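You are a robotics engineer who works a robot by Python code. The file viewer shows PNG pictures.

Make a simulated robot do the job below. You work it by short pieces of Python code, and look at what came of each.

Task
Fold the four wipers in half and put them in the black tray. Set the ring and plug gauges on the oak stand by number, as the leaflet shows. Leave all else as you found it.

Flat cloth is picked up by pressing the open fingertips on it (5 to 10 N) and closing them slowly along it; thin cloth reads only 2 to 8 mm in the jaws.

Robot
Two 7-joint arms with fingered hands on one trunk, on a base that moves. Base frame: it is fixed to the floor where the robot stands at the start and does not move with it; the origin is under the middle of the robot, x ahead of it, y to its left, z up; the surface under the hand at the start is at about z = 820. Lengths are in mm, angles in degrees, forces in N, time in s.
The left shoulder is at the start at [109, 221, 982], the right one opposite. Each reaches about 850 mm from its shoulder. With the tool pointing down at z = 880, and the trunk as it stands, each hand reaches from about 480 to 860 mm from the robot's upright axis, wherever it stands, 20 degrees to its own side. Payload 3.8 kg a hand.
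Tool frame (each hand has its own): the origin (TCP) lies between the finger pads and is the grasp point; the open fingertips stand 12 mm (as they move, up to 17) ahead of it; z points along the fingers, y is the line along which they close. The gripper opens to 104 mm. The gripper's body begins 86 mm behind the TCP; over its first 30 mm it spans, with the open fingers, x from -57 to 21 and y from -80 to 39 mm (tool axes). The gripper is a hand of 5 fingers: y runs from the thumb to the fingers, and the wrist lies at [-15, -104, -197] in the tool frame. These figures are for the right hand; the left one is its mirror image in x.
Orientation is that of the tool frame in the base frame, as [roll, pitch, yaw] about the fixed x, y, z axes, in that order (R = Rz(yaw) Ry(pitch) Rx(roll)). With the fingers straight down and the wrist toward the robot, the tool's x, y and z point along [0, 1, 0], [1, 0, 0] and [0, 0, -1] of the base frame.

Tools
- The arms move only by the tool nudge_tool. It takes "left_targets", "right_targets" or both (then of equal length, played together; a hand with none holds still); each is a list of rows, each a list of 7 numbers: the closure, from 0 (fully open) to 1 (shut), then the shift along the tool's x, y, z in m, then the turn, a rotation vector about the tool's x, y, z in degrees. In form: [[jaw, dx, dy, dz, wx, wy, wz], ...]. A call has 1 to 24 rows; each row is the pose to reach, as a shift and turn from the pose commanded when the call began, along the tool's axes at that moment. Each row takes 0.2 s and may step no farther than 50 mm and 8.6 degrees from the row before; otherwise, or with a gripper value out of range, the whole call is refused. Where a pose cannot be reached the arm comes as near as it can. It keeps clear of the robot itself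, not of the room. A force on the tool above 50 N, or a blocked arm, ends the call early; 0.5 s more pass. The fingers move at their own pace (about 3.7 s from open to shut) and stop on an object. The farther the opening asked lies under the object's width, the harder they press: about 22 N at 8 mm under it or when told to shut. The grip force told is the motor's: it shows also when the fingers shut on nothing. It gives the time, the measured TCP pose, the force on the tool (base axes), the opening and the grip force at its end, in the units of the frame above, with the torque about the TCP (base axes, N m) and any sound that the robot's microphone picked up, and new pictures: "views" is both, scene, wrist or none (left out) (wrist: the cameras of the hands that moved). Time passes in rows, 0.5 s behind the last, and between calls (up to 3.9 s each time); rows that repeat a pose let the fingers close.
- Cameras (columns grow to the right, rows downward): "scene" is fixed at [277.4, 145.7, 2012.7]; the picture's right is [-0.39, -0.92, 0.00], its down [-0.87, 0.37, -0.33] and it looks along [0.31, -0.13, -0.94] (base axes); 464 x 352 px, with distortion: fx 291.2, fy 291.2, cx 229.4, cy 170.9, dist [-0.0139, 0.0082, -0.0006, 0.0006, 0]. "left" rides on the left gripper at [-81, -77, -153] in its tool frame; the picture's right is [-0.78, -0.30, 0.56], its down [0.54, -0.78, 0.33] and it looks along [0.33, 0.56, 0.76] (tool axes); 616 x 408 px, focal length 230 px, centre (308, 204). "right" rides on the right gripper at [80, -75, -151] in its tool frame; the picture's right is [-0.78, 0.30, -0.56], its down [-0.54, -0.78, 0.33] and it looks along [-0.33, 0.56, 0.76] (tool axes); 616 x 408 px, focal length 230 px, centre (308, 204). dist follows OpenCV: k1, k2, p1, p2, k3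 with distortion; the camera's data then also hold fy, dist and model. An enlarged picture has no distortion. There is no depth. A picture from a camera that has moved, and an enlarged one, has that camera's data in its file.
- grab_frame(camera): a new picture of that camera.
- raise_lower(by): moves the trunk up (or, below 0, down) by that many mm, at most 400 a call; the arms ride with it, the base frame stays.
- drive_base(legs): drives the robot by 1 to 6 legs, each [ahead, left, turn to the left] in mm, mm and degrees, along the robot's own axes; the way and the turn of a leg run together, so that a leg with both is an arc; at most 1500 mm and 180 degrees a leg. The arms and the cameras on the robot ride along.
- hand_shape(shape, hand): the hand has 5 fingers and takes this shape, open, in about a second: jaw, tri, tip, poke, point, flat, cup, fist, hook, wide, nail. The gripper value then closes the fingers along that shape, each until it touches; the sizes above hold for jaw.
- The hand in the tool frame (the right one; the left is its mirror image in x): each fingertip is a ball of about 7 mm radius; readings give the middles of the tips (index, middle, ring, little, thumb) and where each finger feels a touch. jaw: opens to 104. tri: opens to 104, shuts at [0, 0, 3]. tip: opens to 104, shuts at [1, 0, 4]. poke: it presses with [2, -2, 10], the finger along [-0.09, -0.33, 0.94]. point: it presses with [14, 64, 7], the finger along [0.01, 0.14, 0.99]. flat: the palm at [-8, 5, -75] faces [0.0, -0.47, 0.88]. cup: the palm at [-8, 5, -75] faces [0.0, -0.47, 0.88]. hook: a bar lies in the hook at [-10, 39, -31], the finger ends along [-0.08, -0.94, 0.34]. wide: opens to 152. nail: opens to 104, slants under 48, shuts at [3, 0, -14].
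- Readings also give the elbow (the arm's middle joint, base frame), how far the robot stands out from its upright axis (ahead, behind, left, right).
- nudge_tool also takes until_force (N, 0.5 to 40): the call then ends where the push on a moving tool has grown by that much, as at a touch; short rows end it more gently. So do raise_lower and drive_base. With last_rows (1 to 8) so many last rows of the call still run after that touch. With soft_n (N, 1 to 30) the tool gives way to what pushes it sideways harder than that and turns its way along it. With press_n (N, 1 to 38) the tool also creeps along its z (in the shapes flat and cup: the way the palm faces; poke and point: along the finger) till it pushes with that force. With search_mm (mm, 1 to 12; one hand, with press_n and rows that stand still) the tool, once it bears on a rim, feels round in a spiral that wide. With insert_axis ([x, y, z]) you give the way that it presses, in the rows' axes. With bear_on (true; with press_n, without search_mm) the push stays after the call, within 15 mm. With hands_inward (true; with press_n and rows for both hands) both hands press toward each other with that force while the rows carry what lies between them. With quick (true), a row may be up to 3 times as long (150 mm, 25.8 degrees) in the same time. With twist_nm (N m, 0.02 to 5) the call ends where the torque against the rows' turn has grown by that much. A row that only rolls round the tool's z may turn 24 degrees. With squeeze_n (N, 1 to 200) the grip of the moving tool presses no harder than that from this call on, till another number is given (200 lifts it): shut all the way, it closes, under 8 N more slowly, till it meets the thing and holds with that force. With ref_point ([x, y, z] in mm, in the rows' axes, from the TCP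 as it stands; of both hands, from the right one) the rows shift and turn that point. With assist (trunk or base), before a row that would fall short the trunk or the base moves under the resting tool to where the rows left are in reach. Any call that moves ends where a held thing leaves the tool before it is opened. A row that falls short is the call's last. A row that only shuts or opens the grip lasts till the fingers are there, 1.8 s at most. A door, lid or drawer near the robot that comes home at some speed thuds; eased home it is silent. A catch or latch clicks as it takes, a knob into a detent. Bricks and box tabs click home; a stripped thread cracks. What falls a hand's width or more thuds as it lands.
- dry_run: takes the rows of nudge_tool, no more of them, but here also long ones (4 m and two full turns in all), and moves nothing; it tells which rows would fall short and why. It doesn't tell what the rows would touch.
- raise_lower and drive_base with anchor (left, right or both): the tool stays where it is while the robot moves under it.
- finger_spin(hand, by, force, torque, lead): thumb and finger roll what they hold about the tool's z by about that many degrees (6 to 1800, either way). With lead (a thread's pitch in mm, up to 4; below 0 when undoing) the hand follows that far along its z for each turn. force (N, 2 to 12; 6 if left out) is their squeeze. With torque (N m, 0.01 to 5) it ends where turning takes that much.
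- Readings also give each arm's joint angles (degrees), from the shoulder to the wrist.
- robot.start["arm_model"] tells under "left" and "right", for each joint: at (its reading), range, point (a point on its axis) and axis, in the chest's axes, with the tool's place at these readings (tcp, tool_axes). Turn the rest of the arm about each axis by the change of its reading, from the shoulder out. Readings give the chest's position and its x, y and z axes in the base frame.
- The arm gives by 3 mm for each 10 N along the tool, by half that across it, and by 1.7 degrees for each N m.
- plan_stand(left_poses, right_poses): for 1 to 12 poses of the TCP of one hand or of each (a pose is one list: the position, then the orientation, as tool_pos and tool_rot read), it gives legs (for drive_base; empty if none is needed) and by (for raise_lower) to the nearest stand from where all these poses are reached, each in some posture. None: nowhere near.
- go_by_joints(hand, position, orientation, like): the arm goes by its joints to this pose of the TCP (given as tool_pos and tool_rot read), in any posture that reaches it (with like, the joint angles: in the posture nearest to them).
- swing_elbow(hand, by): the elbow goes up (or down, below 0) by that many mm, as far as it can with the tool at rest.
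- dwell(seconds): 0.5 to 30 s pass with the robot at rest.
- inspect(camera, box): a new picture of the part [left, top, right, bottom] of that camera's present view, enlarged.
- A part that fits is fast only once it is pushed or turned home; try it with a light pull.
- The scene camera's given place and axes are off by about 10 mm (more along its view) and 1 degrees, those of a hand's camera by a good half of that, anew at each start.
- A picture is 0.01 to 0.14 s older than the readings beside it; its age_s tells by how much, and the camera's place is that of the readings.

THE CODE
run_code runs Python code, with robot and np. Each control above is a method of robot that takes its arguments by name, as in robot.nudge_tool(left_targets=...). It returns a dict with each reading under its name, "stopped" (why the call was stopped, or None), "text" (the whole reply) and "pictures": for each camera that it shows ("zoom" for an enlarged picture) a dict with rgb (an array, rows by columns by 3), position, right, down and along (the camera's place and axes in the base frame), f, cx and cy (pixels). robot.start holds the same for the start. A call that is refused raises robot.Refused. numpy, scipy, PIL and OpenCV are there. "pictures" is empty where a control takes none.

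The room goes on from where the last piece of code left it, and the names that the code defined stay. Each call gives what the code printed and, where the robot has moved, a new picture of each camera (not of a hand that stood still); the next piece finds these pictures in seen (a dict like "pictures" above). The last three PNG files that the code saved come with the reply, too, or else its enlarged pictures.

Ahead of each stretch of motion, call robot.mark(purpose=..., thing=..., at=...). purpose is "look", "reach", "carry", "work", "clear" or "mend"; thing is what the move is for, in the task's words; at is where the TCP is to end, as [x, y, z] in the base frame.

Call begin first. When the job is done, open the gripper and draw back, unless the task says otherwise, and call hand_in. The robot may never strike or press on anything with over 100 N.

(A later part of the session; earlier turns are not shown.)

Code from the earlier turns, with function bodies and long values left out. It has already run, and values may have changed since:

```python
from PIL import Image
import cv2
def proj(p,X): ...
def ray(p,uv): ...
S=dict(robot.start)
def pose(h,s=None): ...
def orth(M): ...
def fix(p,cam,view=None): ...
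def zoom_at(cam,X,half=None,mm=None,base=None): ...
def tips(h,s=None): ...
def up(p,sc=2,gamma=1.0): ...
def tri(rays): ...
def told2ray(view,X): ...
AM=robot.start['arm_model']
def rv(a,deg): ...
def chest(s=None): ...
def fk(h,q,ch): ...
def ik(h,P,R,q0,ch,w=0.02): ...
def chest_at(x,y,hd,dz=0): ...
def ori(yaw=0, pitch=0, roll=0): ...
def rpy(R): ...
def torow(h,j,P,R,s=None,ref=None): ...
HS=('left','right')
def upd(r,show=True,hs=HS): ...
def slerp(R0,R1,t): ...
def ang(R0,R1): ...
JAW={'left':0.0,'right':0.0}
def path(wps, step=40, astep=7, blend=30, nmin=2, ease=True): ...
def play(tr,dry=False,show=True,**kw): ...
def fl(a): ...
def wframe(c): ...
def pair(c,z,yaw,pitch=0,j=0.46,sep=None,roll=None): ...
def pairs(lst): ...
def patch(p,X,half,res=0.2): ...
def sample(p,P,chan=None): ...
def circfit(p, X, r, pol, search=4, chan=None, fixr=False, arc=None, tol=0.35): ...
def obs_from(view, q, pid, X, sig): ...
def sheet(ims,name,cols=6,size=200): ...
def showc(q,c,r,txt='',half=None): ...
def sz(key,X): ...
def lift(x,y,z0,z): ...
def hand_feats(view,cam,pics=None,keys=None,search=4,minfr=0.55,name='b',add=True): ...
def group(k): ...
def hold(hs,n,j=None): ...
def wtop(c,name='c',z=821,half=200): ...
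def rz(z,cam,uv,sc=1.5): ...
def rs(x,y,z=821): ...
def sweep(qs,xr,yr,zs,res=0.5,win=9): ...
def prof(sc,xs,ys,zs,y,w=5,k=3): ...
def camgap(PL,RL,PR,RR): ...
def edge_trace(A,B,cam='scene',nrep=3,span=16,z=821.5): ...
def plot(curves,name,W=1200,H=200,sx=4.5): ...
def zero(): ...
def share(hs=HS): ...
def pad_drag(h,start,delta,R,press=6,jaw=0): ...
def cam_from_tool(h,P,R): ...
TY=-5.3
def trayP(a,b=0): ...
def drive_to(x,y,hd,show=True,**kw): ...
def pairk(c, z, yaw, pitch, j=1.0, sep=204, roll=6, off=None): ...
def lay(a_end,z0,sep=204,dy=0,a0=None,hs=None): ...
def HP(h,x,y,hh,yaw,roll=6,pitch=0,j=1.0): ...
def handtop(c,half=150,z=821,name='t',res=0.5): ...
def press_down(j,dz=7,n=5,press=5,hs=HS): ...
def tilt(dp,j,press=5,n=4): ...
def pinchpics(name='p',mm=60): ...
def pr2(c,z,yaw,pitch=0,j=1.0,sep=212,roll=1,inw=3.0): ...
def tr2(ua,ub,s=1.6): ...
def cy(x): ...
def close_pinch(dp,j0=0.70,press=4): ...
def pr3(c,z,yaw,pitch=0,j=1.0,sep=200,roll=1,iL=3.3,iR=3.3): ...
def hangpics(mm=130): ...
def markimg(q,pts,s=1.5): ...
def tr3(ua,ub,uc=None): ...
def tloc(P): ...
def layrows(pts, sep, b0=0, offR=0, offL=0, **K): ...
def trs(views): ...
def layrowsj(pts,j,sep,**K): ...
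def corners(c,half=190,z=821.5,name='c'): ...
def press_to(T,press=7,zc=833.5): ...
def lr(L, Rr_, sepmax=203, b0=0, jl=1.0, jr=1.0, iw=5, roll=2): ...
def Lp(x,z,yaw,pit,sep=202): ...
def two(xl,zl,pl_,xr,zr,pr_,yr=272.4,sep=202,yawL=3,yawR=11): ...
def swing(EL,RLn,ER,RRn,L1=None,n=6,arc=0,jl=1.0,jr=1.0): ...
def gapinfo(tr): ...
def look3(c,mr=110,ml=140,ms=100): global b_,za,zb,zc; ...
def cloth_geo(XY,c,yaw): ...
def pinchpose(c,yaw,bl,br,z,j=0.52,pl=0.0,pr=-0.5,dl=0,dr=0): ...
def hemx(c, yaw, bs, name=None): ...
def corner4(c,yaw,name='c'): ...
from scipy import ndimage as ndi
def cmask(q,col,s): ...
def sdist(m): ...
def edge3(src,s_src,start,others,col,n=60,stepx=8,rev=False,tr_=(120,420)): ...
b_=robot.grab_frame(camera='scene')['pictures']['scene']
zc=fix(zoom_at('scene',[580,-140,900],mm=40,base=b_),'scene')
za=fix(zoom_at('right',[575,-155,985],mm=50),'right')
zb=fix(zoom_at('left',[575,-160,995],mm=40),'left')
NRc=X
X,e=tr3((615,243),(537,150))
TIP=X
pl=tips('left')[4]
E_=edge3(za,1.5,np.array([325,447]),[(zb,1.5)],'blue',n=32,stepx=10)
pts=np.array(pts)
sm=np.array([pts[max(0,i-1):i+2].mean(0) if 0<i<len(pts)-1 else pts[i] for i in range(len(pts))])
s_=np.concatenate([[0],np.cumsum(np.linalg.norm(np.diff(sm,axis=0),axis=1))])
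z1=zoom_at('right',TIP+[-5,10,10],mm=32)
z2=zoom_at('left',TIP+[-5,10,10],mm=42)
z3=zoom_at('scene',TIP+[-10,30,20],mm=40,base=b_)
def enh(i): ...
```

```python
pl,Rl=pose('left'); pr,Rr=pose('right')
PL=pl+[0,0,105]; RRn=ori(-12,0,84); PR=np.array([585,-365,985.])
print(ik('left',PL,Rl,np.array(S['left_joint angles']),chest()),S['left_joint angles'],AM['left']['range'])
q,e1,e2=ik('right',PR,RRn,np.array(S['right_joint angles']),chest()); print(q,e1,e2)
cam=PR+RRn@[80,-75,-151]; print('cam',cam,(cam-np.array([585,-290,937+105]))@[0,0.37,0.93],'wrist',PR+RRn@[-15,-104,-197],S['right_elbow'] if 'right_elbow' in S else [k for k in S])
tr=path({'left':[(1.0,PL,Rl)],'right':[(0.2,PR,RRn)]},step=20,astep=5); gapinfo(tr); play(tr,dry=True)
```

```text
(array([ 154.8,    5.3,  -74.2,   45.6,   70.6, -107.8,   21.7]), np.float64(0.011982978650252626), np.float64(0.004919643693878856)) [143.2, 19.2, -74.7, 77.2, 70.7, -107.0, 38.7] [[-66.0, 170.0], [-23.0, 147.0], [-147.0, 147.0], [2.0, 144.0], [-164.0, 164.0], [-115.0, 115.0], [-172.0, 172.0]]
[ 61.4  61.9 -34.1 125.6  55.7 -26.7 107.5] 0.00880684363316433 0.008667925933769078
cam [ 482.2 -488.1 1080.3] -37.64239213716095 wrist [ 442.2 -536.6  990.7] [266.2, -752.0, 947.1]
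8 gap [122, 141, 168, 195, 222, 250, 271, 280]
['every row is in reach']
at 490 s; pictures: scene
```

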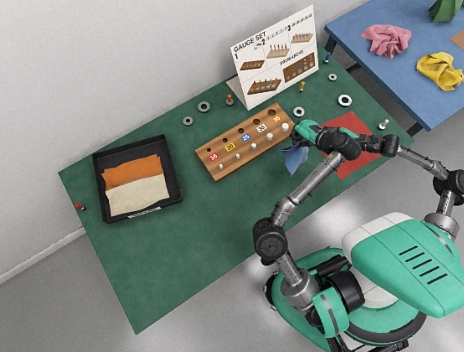

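```python
PL=pl+[0,0,105]; RRn=ori(-12,0,84); PR=np.array([590,-365,950.])
q,e1,e2=ik('right',PR,RRn,np.array(S['right_joint angles']),chest()); print(q.round(),e1,fk('right',q,chest())[2])
robot.mark(purpose='look',thing='blue wiper',at=[590,-365,950])
tr=path({'left':[(1.0,PL,Rl)],'right':[(0.2,PR,RRn)]},step=20,astep=5); r=play(tr); print(S['right_elbow'])
```

```text
[ 54.  59. -32. 124.  54. -24. 103.] 0.009387171350288515 [[ 105.4 -439.9  982.6]
 [ 105.4 -509.   982.6]
 [ 130.2 -584.3  945.2]
 [ 216.3 -751.8  860.8]
 [ 305.6 -694.3  885.1]
 [ 446.8 -536.8  955.7]
 [ 488.3 -500.9  951.2]]
t 492.0 stopped: None base [-6.3, -292.2, 0.0] chest z 995.8
  left [584.9, -215.6, 1240.0] [175.0, -17.9, 85.5] F [0.3, 0.8, -0.6] w 0.0 g 21.6 q [154, 5, -72, 45, 69, -108, 21]
  right [589.6, -364.7, 950.2] [-179.1, -84.0, 77.1] F [-0.1, 0.3, 0.6] w 82.6 g 0.2 q [65, 66, -45, 124, 46, -19, 116]
   left joints allow a turn about the tool's z of [40.0, -40.0]
   right joints allow a turn about the tool's z of [160.0, -360.0]
[217.9, -765.9, 897.0]
at 492 s; pictures: scene, right, left
```

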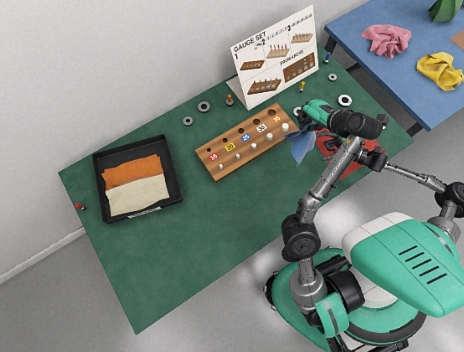

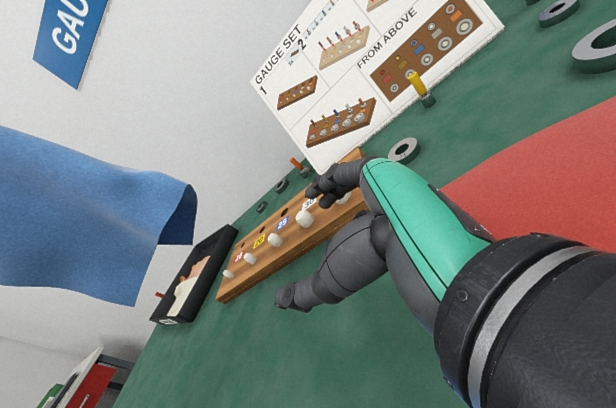

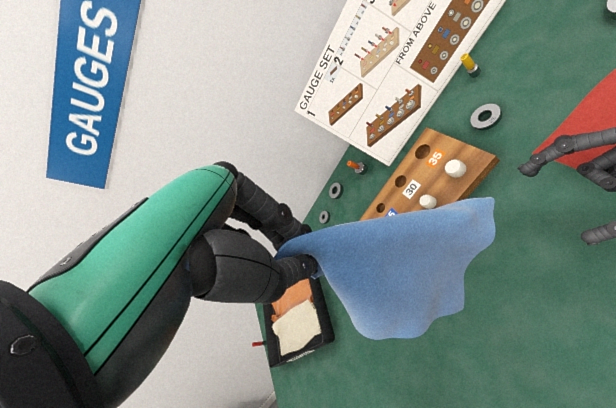

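```python
look3([578,-265,1045],mr=80,ml=90,ms=100)
```

```text
at 492 s; pictures: p.png, s.png
```

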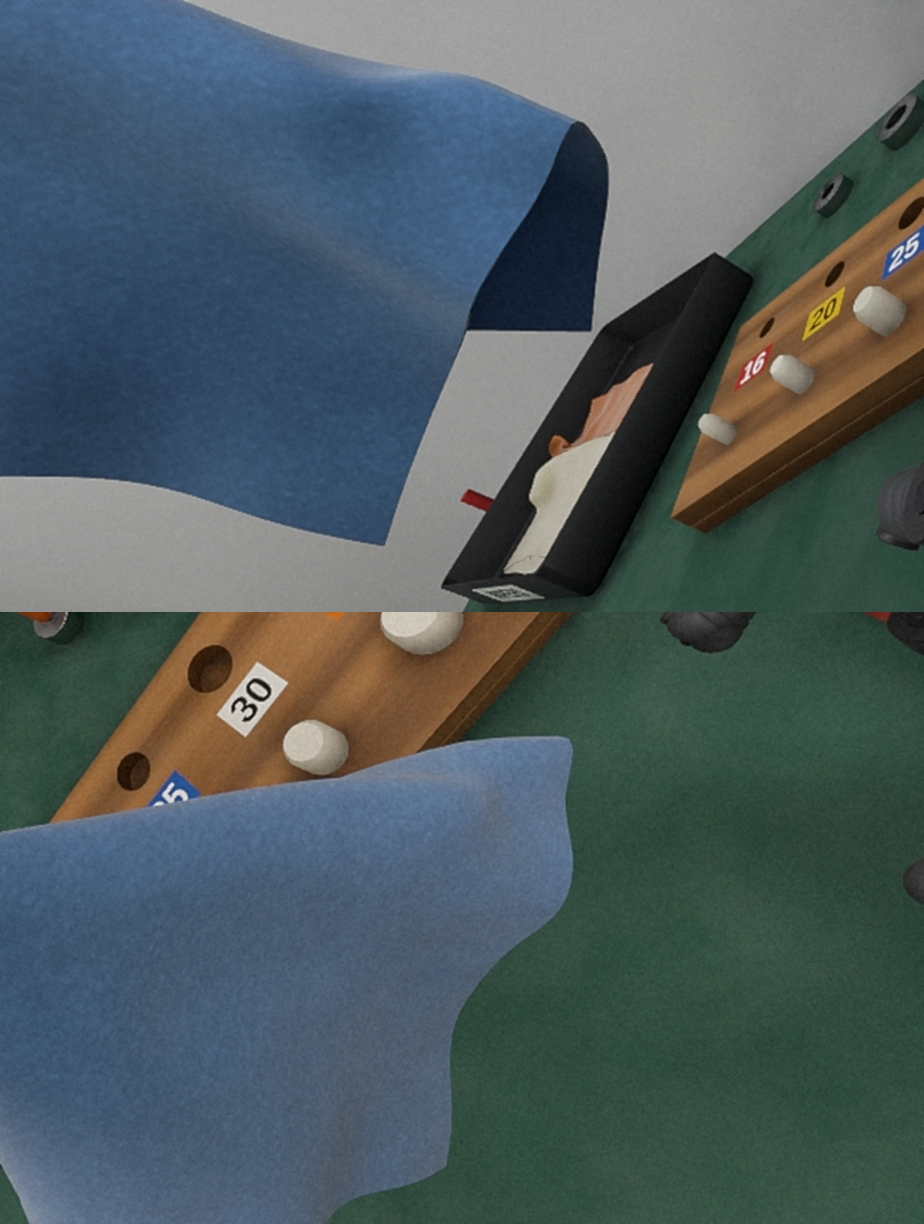

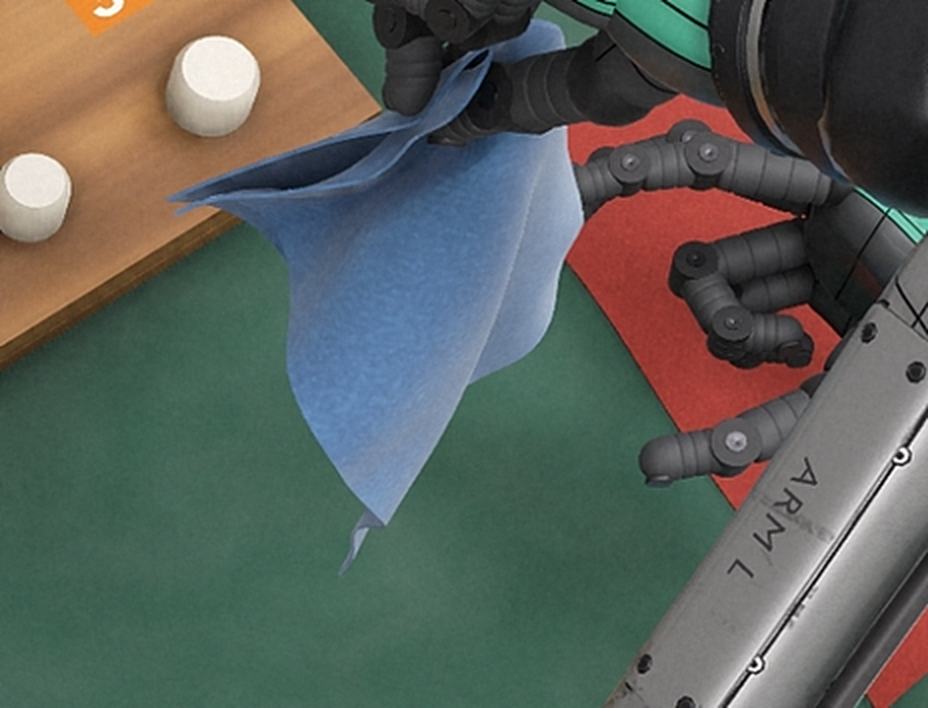

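```python
X,e=tr3((385,545),(446,555),(341,574)); print('nr',X.round(1),np.round(e,1)); NRc=X
X,e=tr3((577,122),(570,128)); print('tip',X.round(1),np.round(e,1)); TIP=X
pl=tips('left')[4]
D=sdist(cmask(zb,'blue',1.5))
near=[(385,545),(398,505),(413,466),(432,420),(450,375),(467,330),(474,300),(487,268),(505,243),(525,215),(545,180),(560,147),(577,122)]
pts=[NRc]
for u in near[1:-1]:
    d=ray(za,np.array(u)/1.5); ts=np.arange(150,330,0.5); X=za['position']+ts[:,None]*d; uv=proj(zb,X)*1.5
    v=ndi.map_coordinates(D,[uv[:,1],uv[:,0]],order=1,mode='constant',cval=-50); k=np.where(np.sign(v[1:])!=np.sign(v[:-1]))[0]
    if len(k): pts.append(min(X[k],key=lambda Y:np.linalg.norm(Y-pts[-1])))
pts=np.array(pts+[TIP]); s_=np.concatenate([[0],np.cumsum(np.linalg.norm(np.diff(pts,axis=0),axis=1))])
for p,s in zip(pts,s_): print(p.round(1),round(s),round(np.linalg.norm(p-pl)))
for u in [(598,138),(608,170),(604,220),(597,275),(592,331)]:
    d=ray(za,np.array(u)/1.5); print(u,[(t,(za['position']+d*t).round().astype(int).tolist(),round(np.linalg.norm(za['position']+d*t-pl)),round(np.linalg.norm(za['position']+d*t-TIP))) for t in (220,240,260,280,300,320)])
print(np.linalg.norm(TIP-za['position']))
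```

```text
nr [ 532.4 -207.3 1021.5] [1.5 2.8 1.5]
tip [ 601.6 -320.9 1050. ] [3.4 3.4]
[ 532.4 -207.3 1021.5] 0 219
[ 540.7 -221.7 1026.4] 17 213
[ 548.6 -229.6 1029.6] 29 209
[ 557.7 -239.8 1033.1] 43 205
[ 564.1 -256.4 1037. ] 61 204
[ 566.  -281.6 1041.3] 87 206
[ 569.1 -291.  1044.4] 97 207
[ 574.2 -297.7 1046.5] 106 207
[ 579.7 -301.6 1046.8] 113 208
[ 586.  -306.1 1047.2] 120 210
[ 592.3 -313.4 1048.5] 130 213
[ 598.4 -319.1 1050.4] 139 214
[ 601.6 -320.9 1050. ] 142 216
(598, 138) [(220, [606, -319, 1045], 220, 7), (240, [618, -303, 1044], 215, 25), (260, [630, -287, 1044], 212, 45), (280, [641, -271, 1043], 211, 64), (300, [653, -255, 1043], 212, 84), (320, [665, -238, 1042], 215, 104)]
(608, 170) [(220, [602, -317, 1039], 224, 12), (240, [613, -300, 1038], 219, 27), (260, [625, -284, 1036], 217, 46), (280, [636, -267, 1035], 216, 65), (300, [647, -251, 1034], 217, 85), (320, [659, -234, 1033], 220, 105)]
(604, 220) [(220, [593, -311, 1032], 226, 22), (240, [603, -294, 1031], 222, 33), (260, [614, -277, 1029], 220, 50), (280, [624, -260, 1027], 219, 69), (300, [635, -243, 1025], 220, 88), (320, [645, -226, 1024], 223, 107)]
(597, 275) [(220, [582, -306, 1026], 229, 35), (240, [592, -288, 1024], 225, 43), (260, [601, -271, 1022], 223, 58), (280, [611, -253, 1019], 223, 75), (300, [620, -236, 1017], 224, 93), (320, [630, -218, 1015], 228, 112)]
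(592, 331) [(220, [571, -301, 1020], 233, 48), (240, [580, -283, 1017], 230, 55), (260, [588, -265, 1014], 228, 68), (280, [597, -247, 1011], 228, 83), (300, [605, -230, 1008], 230, 101), (320, [614, -212, 1005], 234, 119)]
215.87310377388988
at 492 s; pictures: none, as the robot has not moved
```

```python
n_=np.array([47,-30,-2.5]); n_/=np.linalg.norm(n_); M_=np.array([588.5,-282,1037.]); t_=tips('left')[4]-M_; t_/=np.linalg.norm(t_)
x_=t_-n_*(t_@n_); x_/=np.linalg.norm(x_); z_=np.cross(x_,n_); Rg=np.column_stack([x_,n_,z_]); G=M_+21*t_-3*z_
print(G,z_,ik('right',G,Rg,np.array(S['right_joint angles']),chest()))
tr=path({'right':[(0.08,G-z_*68-[0,0,10],Rg),(0.08,G,Rg)]},step=22,astep=6,blend=18); tr['right']=[(0.08,P,R) for j,P,R in tr['right']]
print(len(tr['right']),[round(camgap(*pose('left'),b[1],b[2])) for b in tr['right']])
print([round(min(np.linalg.norm(P+R@v-X) for v in ([9,55,3],[-9,55,3],[0,-55,3]) for X in np.vstack([pts,[[611,-303,1038],[600,-310,1075]]]))) for j,P,R in tr['right']])
robot.mark(purpose='mend',thing='blue wiper',at=[round(a) for a in G])
play(tr,dry=True)
```

```text
[ 585.8 -277.7 1057.6] [ 0.5  0.8 -0.3] (array([ 93.5,  36.7, -51.3, 126.3,  29.4, -77.4, 137.1]), np.float64(0.007660137786479048), np.float64(0.006167533064700439))
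11 [301, 281, 254, 228, 203, 178, 158, 149, 145, 143, 142]
[105, 93, 76, 60, 47, 41, 37, 24, 19, 21, 23]
['every row is in reach']
at 492 s; pictures: scene
```

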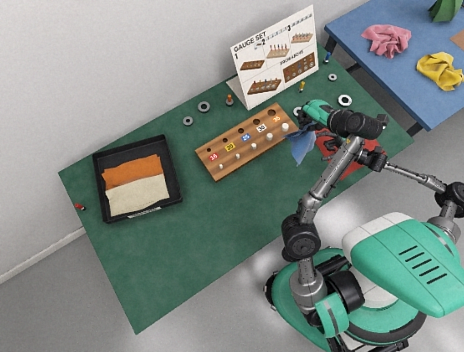

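```python
r=play(tr)
```

```text
t 495.0 stopped: None base [-6.4, -292.2, 0.0] chest z 997.3
  right [586.2, -276.9, 1057.7] [-169.4, -75.2, 47.5] F [-0.1, 0.2, 0.5] w 95.6 g 0.1 q [91, 35, -49, 126, 29, -78, 135]
   right joints allow a turn about the tool's z of [70.0, -360.0]
at 495 s; pictures: scene, right
```

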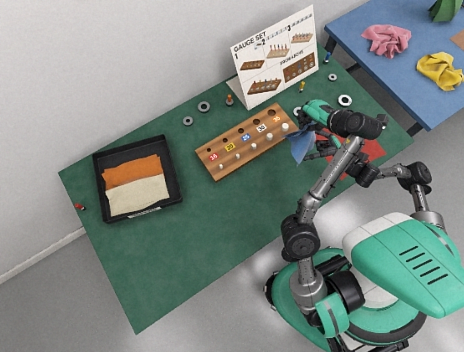

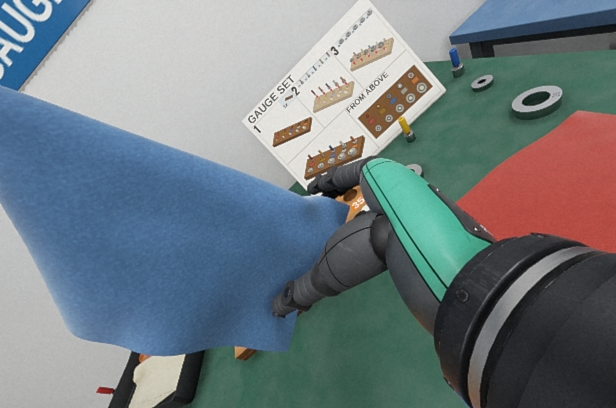

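```python
p,R=pose('right'); look3(p,mr=70,ml=75,ms=80)
tp=tips('right'); pts_={'i':tp[0],'m':tp[1],'t':tp[4],'G':p+R[:,2]*3,'n72':[565,-267,1038.5],'n97':[569,-291,1044.4],'tip':TIP}
Image.fromarray(np.vstack([markimg(za,pts_),markimg(zb,pts_)])).save('p.png')
```

```text
at 495 s; pictures: s.png, p.png
```

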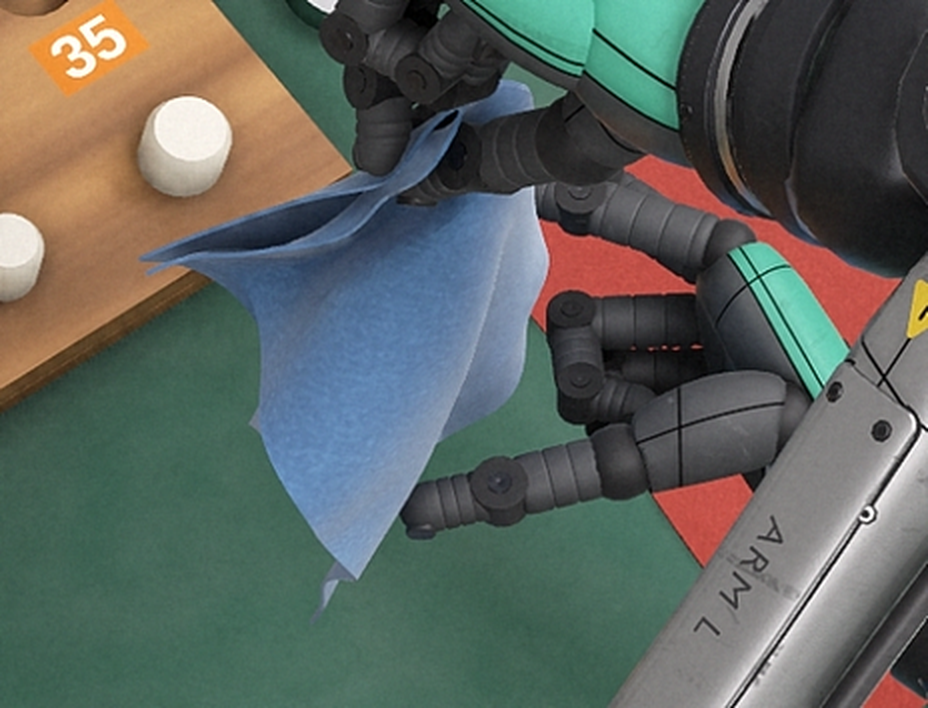

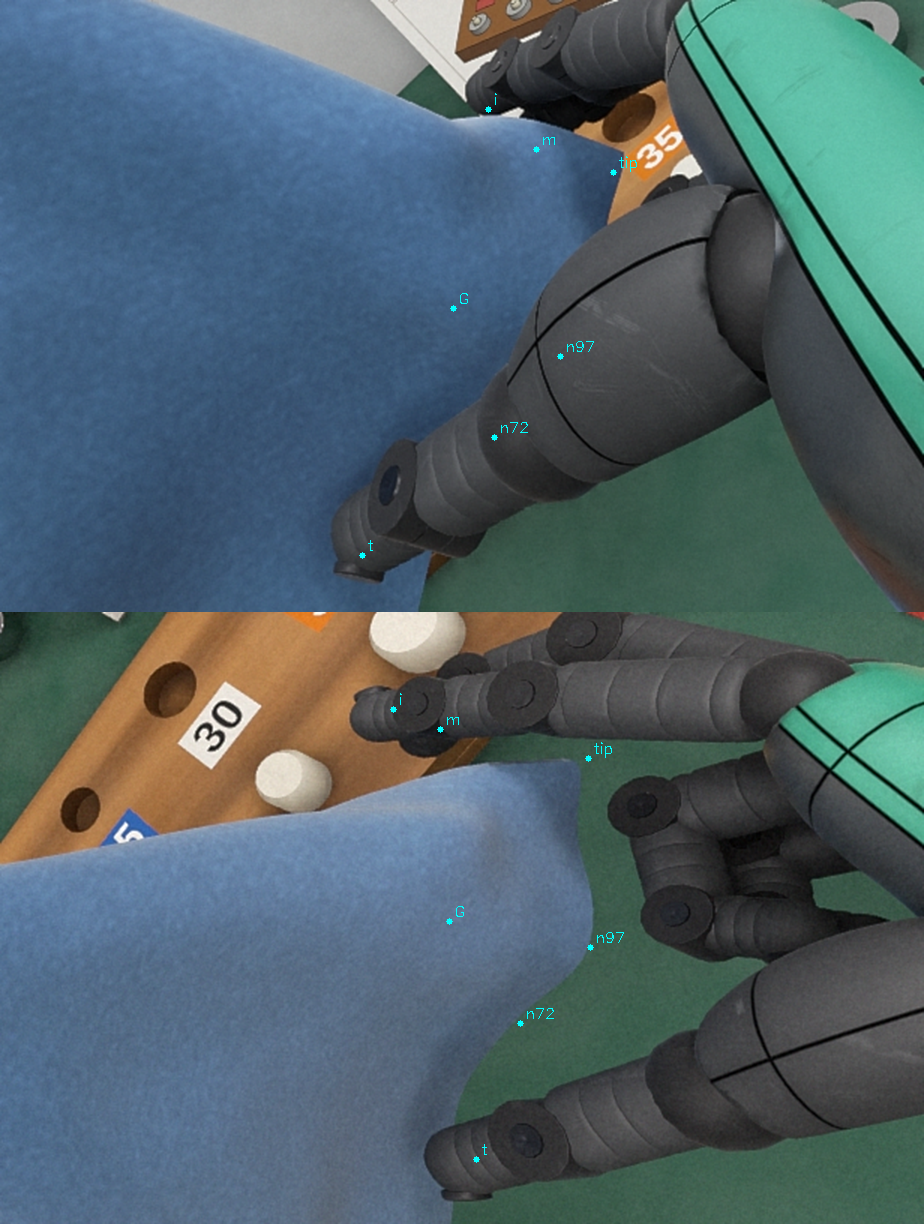

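```python
rows=[[1.0,0,0.001,0,0,0,0]]*14
r=upd(robot.nudge_tool(right_targets=rows),True,['right']); JAW['right']=1.0; print(S['right_fingertips'])
```

```text
t 498.6 stopped: None base [-6.3, -292.2, 0.0] chest z 997.3
  right [586.3, -277.2, 1057.5] [-169.4, -75.2, 47.5] F [-0.3, 0.2, 0.5] w 7.8 g 0.0 q [91, 35, -49, 126, 29, -78, 135]
   left_mean force [0.21, 0.44, -0.76]
   right_mean force [-0.24, 0.24, 0.49]
   right joints allow a turn about the tool's z of [70.0, -360.0]
[[9.5, 8.1, 5.2], [-7.7, 8.1, 4.2], [-25.5, -6.8, -55.7], [-38.1, -8.3, -62.3], [-1.0, -16.2, 2.9]]
at 499 s; pictures: scene, right
```

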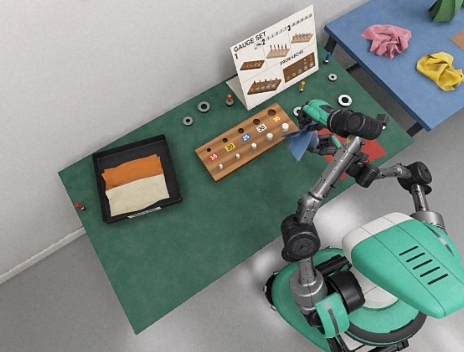

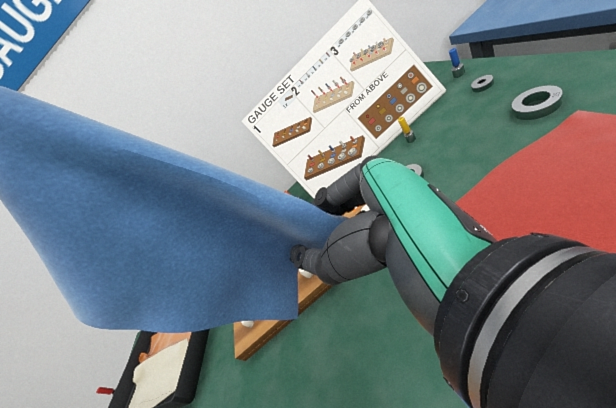

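```python
p,R=pose('right'); look3(p+[0,30,-10],mr=85,ml=90,ms=90); print(np.linalg.norm(p-pose('left')[0]))
```

```text
192.43061087051606
at 501 s; pictures: p.png, s.png
```

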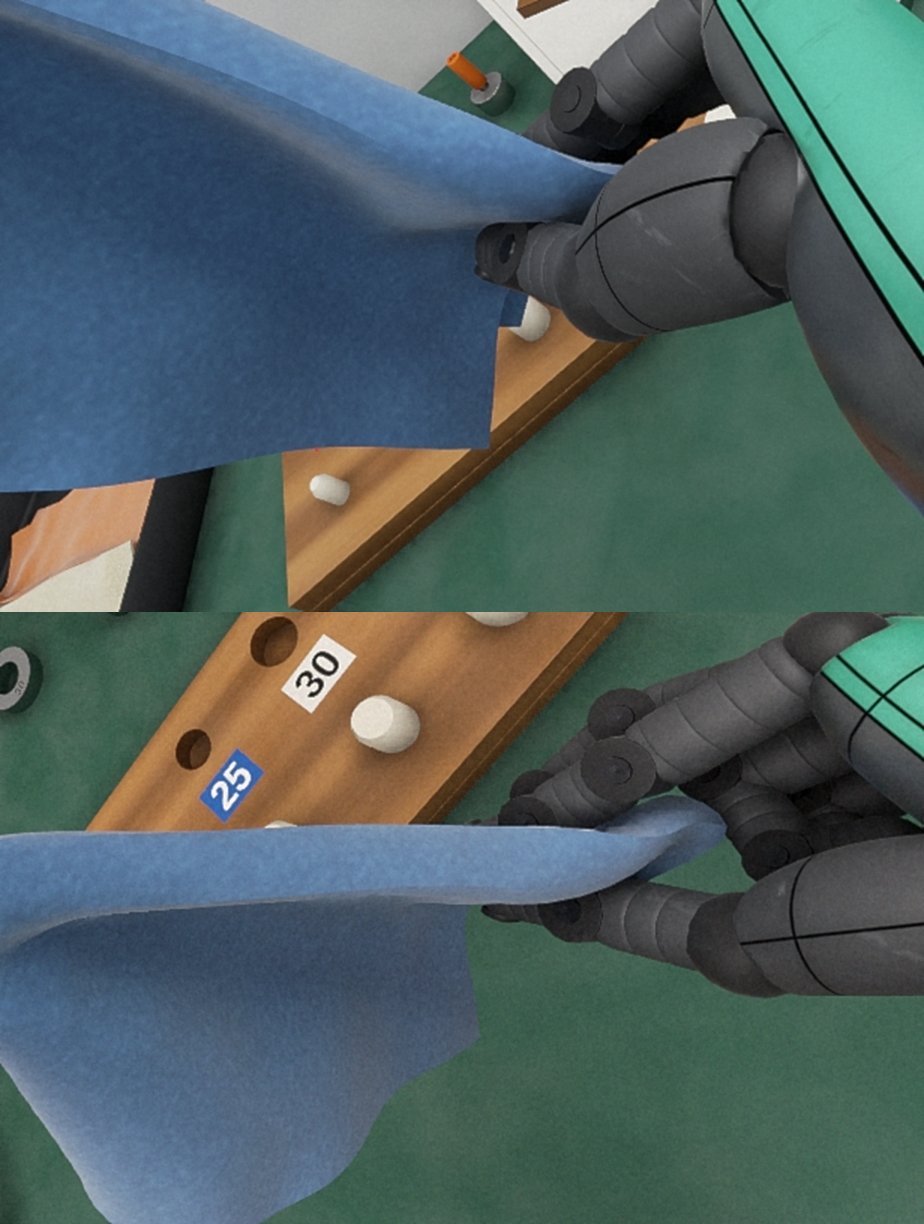

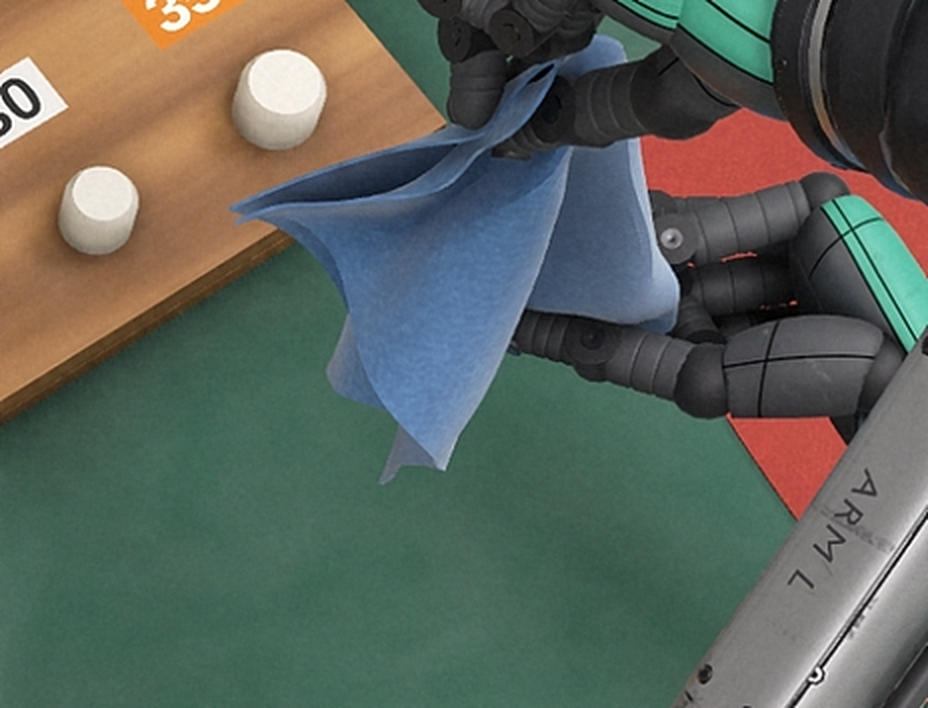

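```python
X,e=tr3((490,448),(480,425),(381,486)); th=tips('right')[4]; print('nr',X.round(1),np.round(e,1),np.linalg.norm(X-th), R.T@(X-p))
d=ray(za,np.array([521,327])/1.5); print([(t,(R.T@(za['position']+d*t-p)).round().tolist()) for t in (210,230,250,270)])
E=pr3((570,-262),1000,TY,8,sep=194,roll=3,iL=5,iR=5)
wp=swing(E['left'][1]+[0,0,2],E['left'][2],E['right'][1]-[0,0,14],E['right'][2],arc=0)
tr=path(wp,step=26,astep=6.5,blend=5); gapinfo(tr)
play(tr,dry=True)
```

```text
nr [ 568.7 -218.9 1008.2] [2.5 3.1 0.9] 67.94032425861079 [-39.7 -43.6  51.6]
[(210, [-14.0, -19.0, 10.0]), (230, [-24.0, -13.0, 27.0]), (250, [-33.0, -7.0, 43.0]), (270, [-43.0, -1.0, 60.0])]
14 gap [137, 129, 119, 108, 99, 87, 78, 67, 59, 49, 42, 34, 29, 27]
['every row is in reach']
at 501 s; pictures: scene
```

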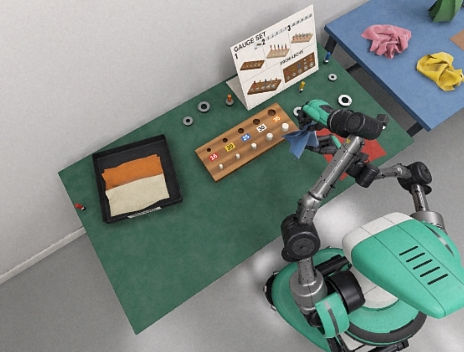

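```python
robot.mark(purpose='carry',thing='blue wiper',at=[round(a) for a in tr['right'][-1][1]])
r=play(tr); print(S['right_fingertips'],S['left_fingertips'])
```

```text
t 504.3 stopped: None base [-6.3, -292.2, 0.0] chest z 996.7
  left [579.2, -163.8, 1002.2] [171.8, 2.8, 79.6] F [-0.2, 0.0, -0.3] w 0.0 g 21.8 q [121, 50, -68, 110, 74, -85, 50]
  right [561.4, -359.3, 986.5] [171.7, -2.8, 89.9] F [0.4, 0.6, 0.5] w 0.0 g 21.8 q [114, 37, -61, 113, 60, -101, 66]
   left joints allow a turn about the tool's z of [130.0, -140.0]
   right joints allow a turn about the tool's z of [130.0, -160.0]
[[9.1, 0.3, 2.6], [-8.3, 0.8, 5.4], [-25.1, -5.2, -64.8], [-36.8, -6.3, -69.2], [-0.5, -10.4, 3.9]] [[-9.2, 3.2, 3.7], [8.9, 0.4, 3.6], [24.8, -4.4, -66.3], [36.5, -6.2, -70.5], [0.0, -8.3, 2.7]]
at 504 s; pictures: scene, right, left
```

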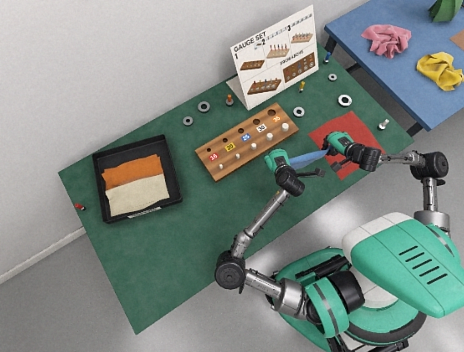

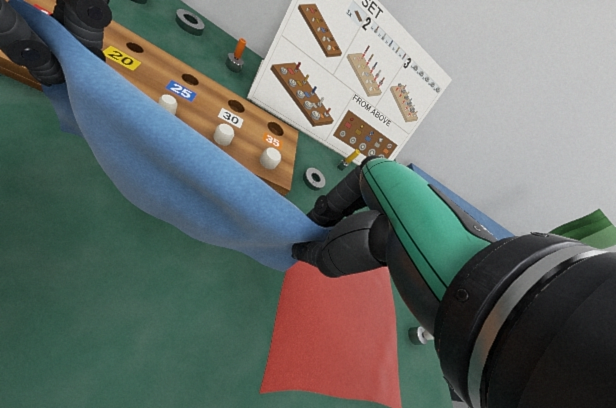

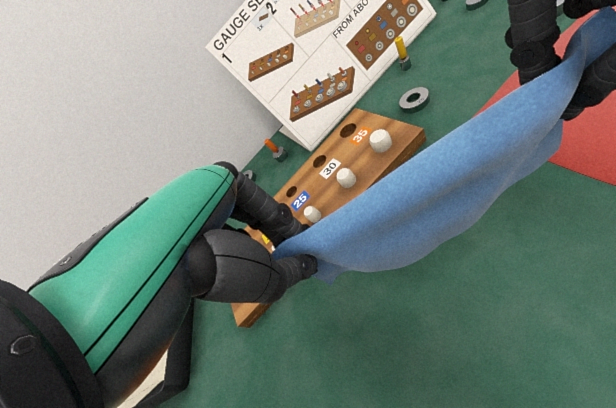

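```python
za,zb=hangpics(mm=130)
```

```text
at 504 s; pictures: p.png, s.png
```

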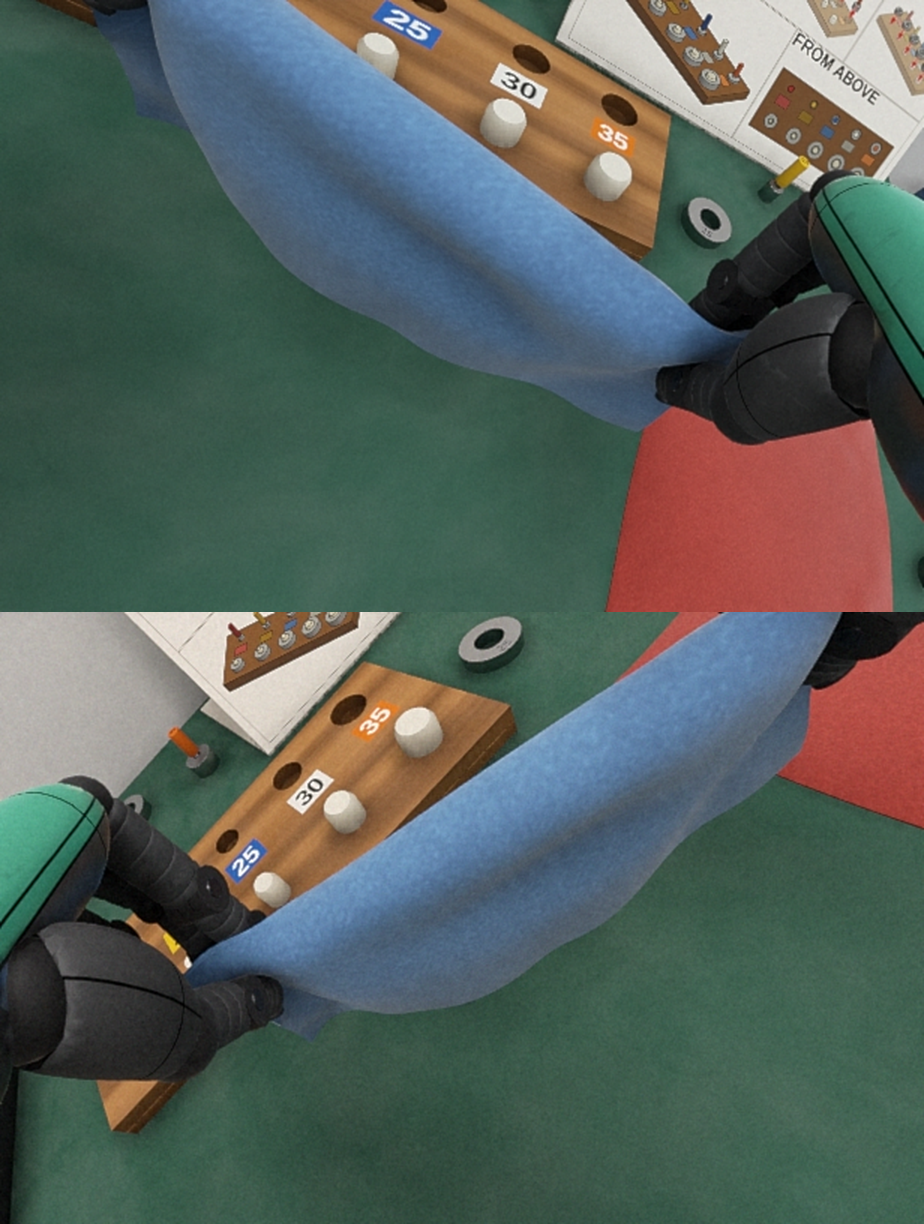

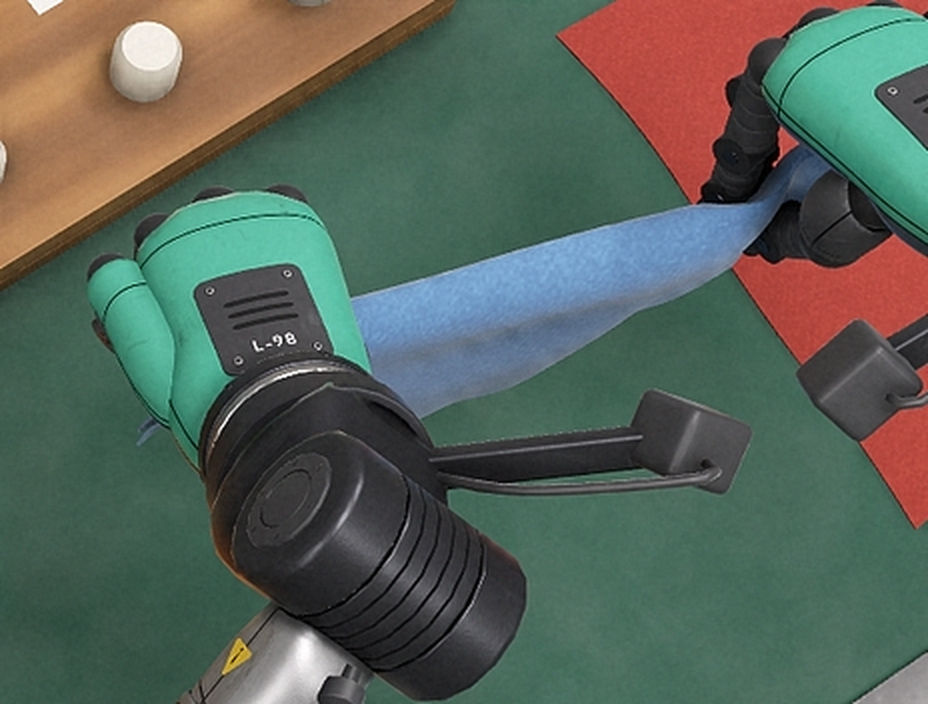

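```python
for nm,ua,ub in [('nl',(138,115),(313,426)),('nr',(640,431),(802,140))]:
    X,e=tr3(ua,ub); print(nm,X.round(1),np.round(e,1))
# heights in the tray from the right camera's earlier side view and the scene camera
b_=robot.grab_frame(camera='scene')['pictures']['scene']; zc=fix(zoom_at('scene',[790,380,830],mm=130,base=b_),'scene'); Image.fromarray(markimg(zc,{},2)).save('s.png')
for nm,P in [('cream NL',(692,511)),('cream NR',(678,267)),('cream FL',(808,508)),('cream FR',(787,259)),('or FL',(890,503)),('or FL2',(905,487)),('or FR',(886,256)),('pleat',(830,487))]: print(nm,tloc(P).round())
```

```text
nl [ 587.  -140.7  913.9] [0.3 0.3]
nr [ 572.6 -386.3  893.3] [2. 2.]
cream NL [-129.  135.]
cream NR [-120. -110.]
cream FL [-13. 142.]
cream FR [ -11. -107.]
or FL [ 69. 145.]
or FL2 [ 85. 130.]
or FR [  88. -101.]
pleat [ 11. 124.]
at 504 s; pictures: s.png
```

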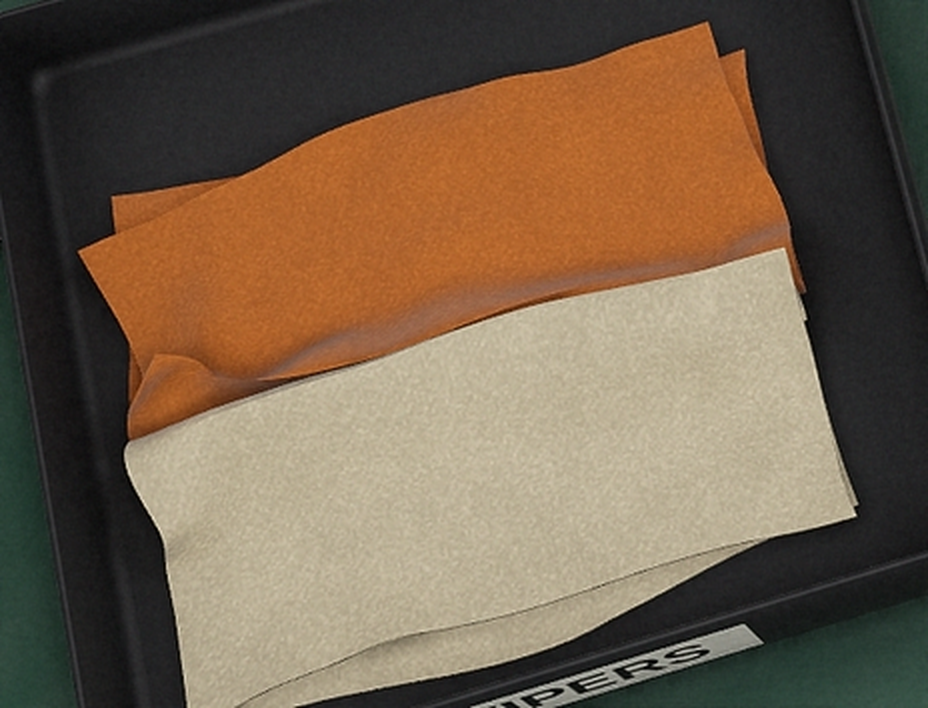

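```python
robot.mark(purpose='carry',thing='blue wiper',at=[583,268,986])
r=drive_to(15,335,0)
for h in HS: print(h,tloc(pose(h)[0]))
kw=dict(sepmax=196,b0=-12,iw=5,roll=3)
W=[lr((-80,990,20),(-80,968,20),**kw),lr((40,958,37),(42,934,37),**kw),lr((96,922,43),(97,896,43),**kw),lr((90,908,42),(94,882,42),**kw),lr((70,893,39),(83,871,39),**kw),lr((50,871,35),(73,859,35),**kw),lr((38,852,32),(65,849,32),**kw)]
tr=path(pairs(W),step=24,astep=5,blend=10); gapinfo(tr)
print([(int(tloc(P)[0]),int(P[2])) for j,P,R in tr['left']])
play(tr,dry=True)
```

```text
t 508.1 stopped: None base [20.4, 340.7, 0.1] chest z 996.6
  left [602.5, 460.4, 1002.7] [171.9, 2.8, 79.4] F [0.6, -0.1, -0.5] w 0.0 g 21.9 q [121, 50, -68, 110, 74, -85, 50]
  right [583.5, 265.2, 986.7] [171.8, -3.0, 89.7] F [0.2, 0.6, 0.5] w 0.0 g 22.1 q [114, 37, -61, 113, 61, -100, 66]
left [-213.4   76. ]
right [-214.3 -120.1]
20 gap [28, 29, 30, 31, 32, 33, 34, 35, 36, 37, 38, 39, 40, 40, 41, 41, 40, 39, 39, 39]
[(-205, 1001), (-188, 1000), (-165, 998), (-142, 995), (-120, 993), (-97, 991), (-74, 988), (-52, 982), (-30, 976), (-8, 971), (12, 965), (34, 959), (54, 948), (74, 935), (91, 922), (85, 905), (67, 890), (52, 873), (42, 858), (37, 852)]
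['every row is in reach']
at 508 s; pictures: scene, right, left
```

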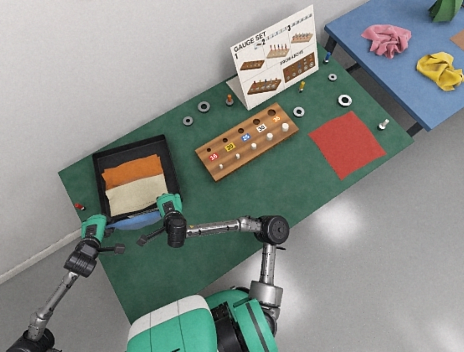

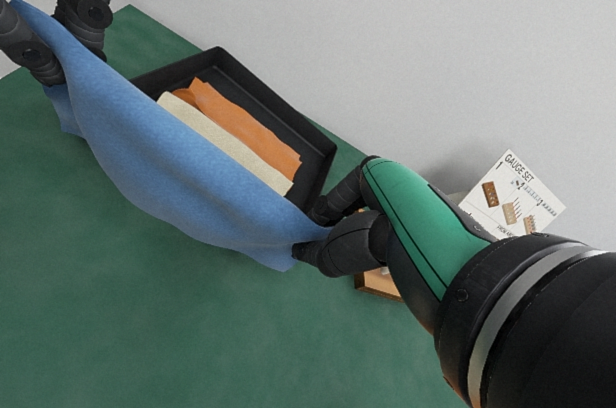

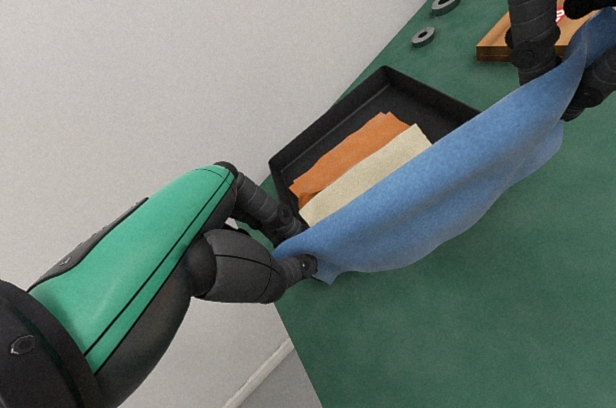

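```python
W=[lr((-80,992,20),(-80,974,20),**kw),lr((40,962,37),(42,944,37),**kw),lr((95,936,43),(96,917,43),**kw)]
tr=path(pairs(W),step=26,astep=5,blend=20); gapinfo(tr)
robot.mark(purpose='carry',thing='blue wiper',at=[round(a) for a in W[-1]['right'][1]])
r=play(tr)
```

```text
15 gap [28, 28, 30, 31, 32, 33, 34, 35, 36, 37, 38, 39, 39, 40, 40]
t 512.1 stopped: None base [20.4, 340.5, 0.1] chest z 997.4
  left [910.2, 441.6, 935.1] [137.0, 2.1, 77.4] F [0.3, -0.1, -0.2] w 0.0 g 22.2 q [104, 21, -72, 52, 35, -25, 43]
  right [893.5, 247.4, 916.8] [137.1, -1.9, 91.8] F [0.1, 0.8, 0.5] w 0.0 g 22.1 q [101, 19, -71, 60, 12, -40, 65]
   left joints allow a turn about the tool's z of [10.0, -70.0]
   right joints allow a turn about the tool's z of [60.0, -30.0]
at 512 s; pictures: scene, right, left
```

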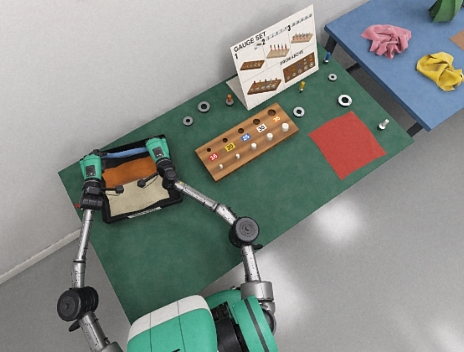

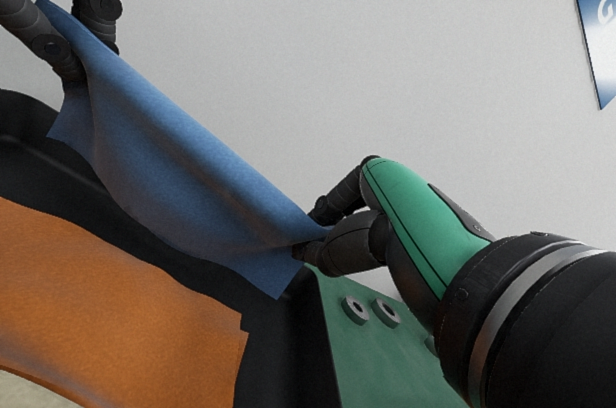

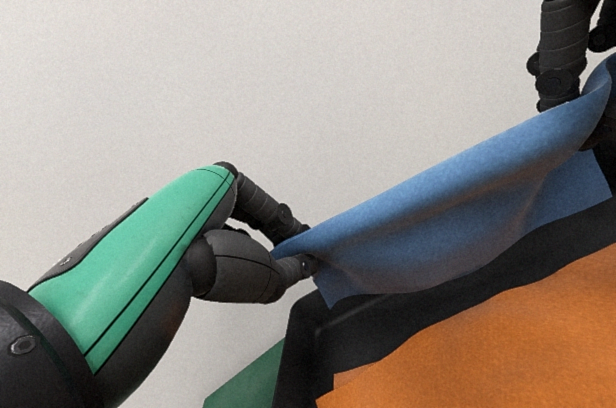

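```python
look3(np.append(trayP(120,-12),880),mr=130,ml=130,ms=120)
```

```text
at 513 s; pictures: p.png, s.png
```

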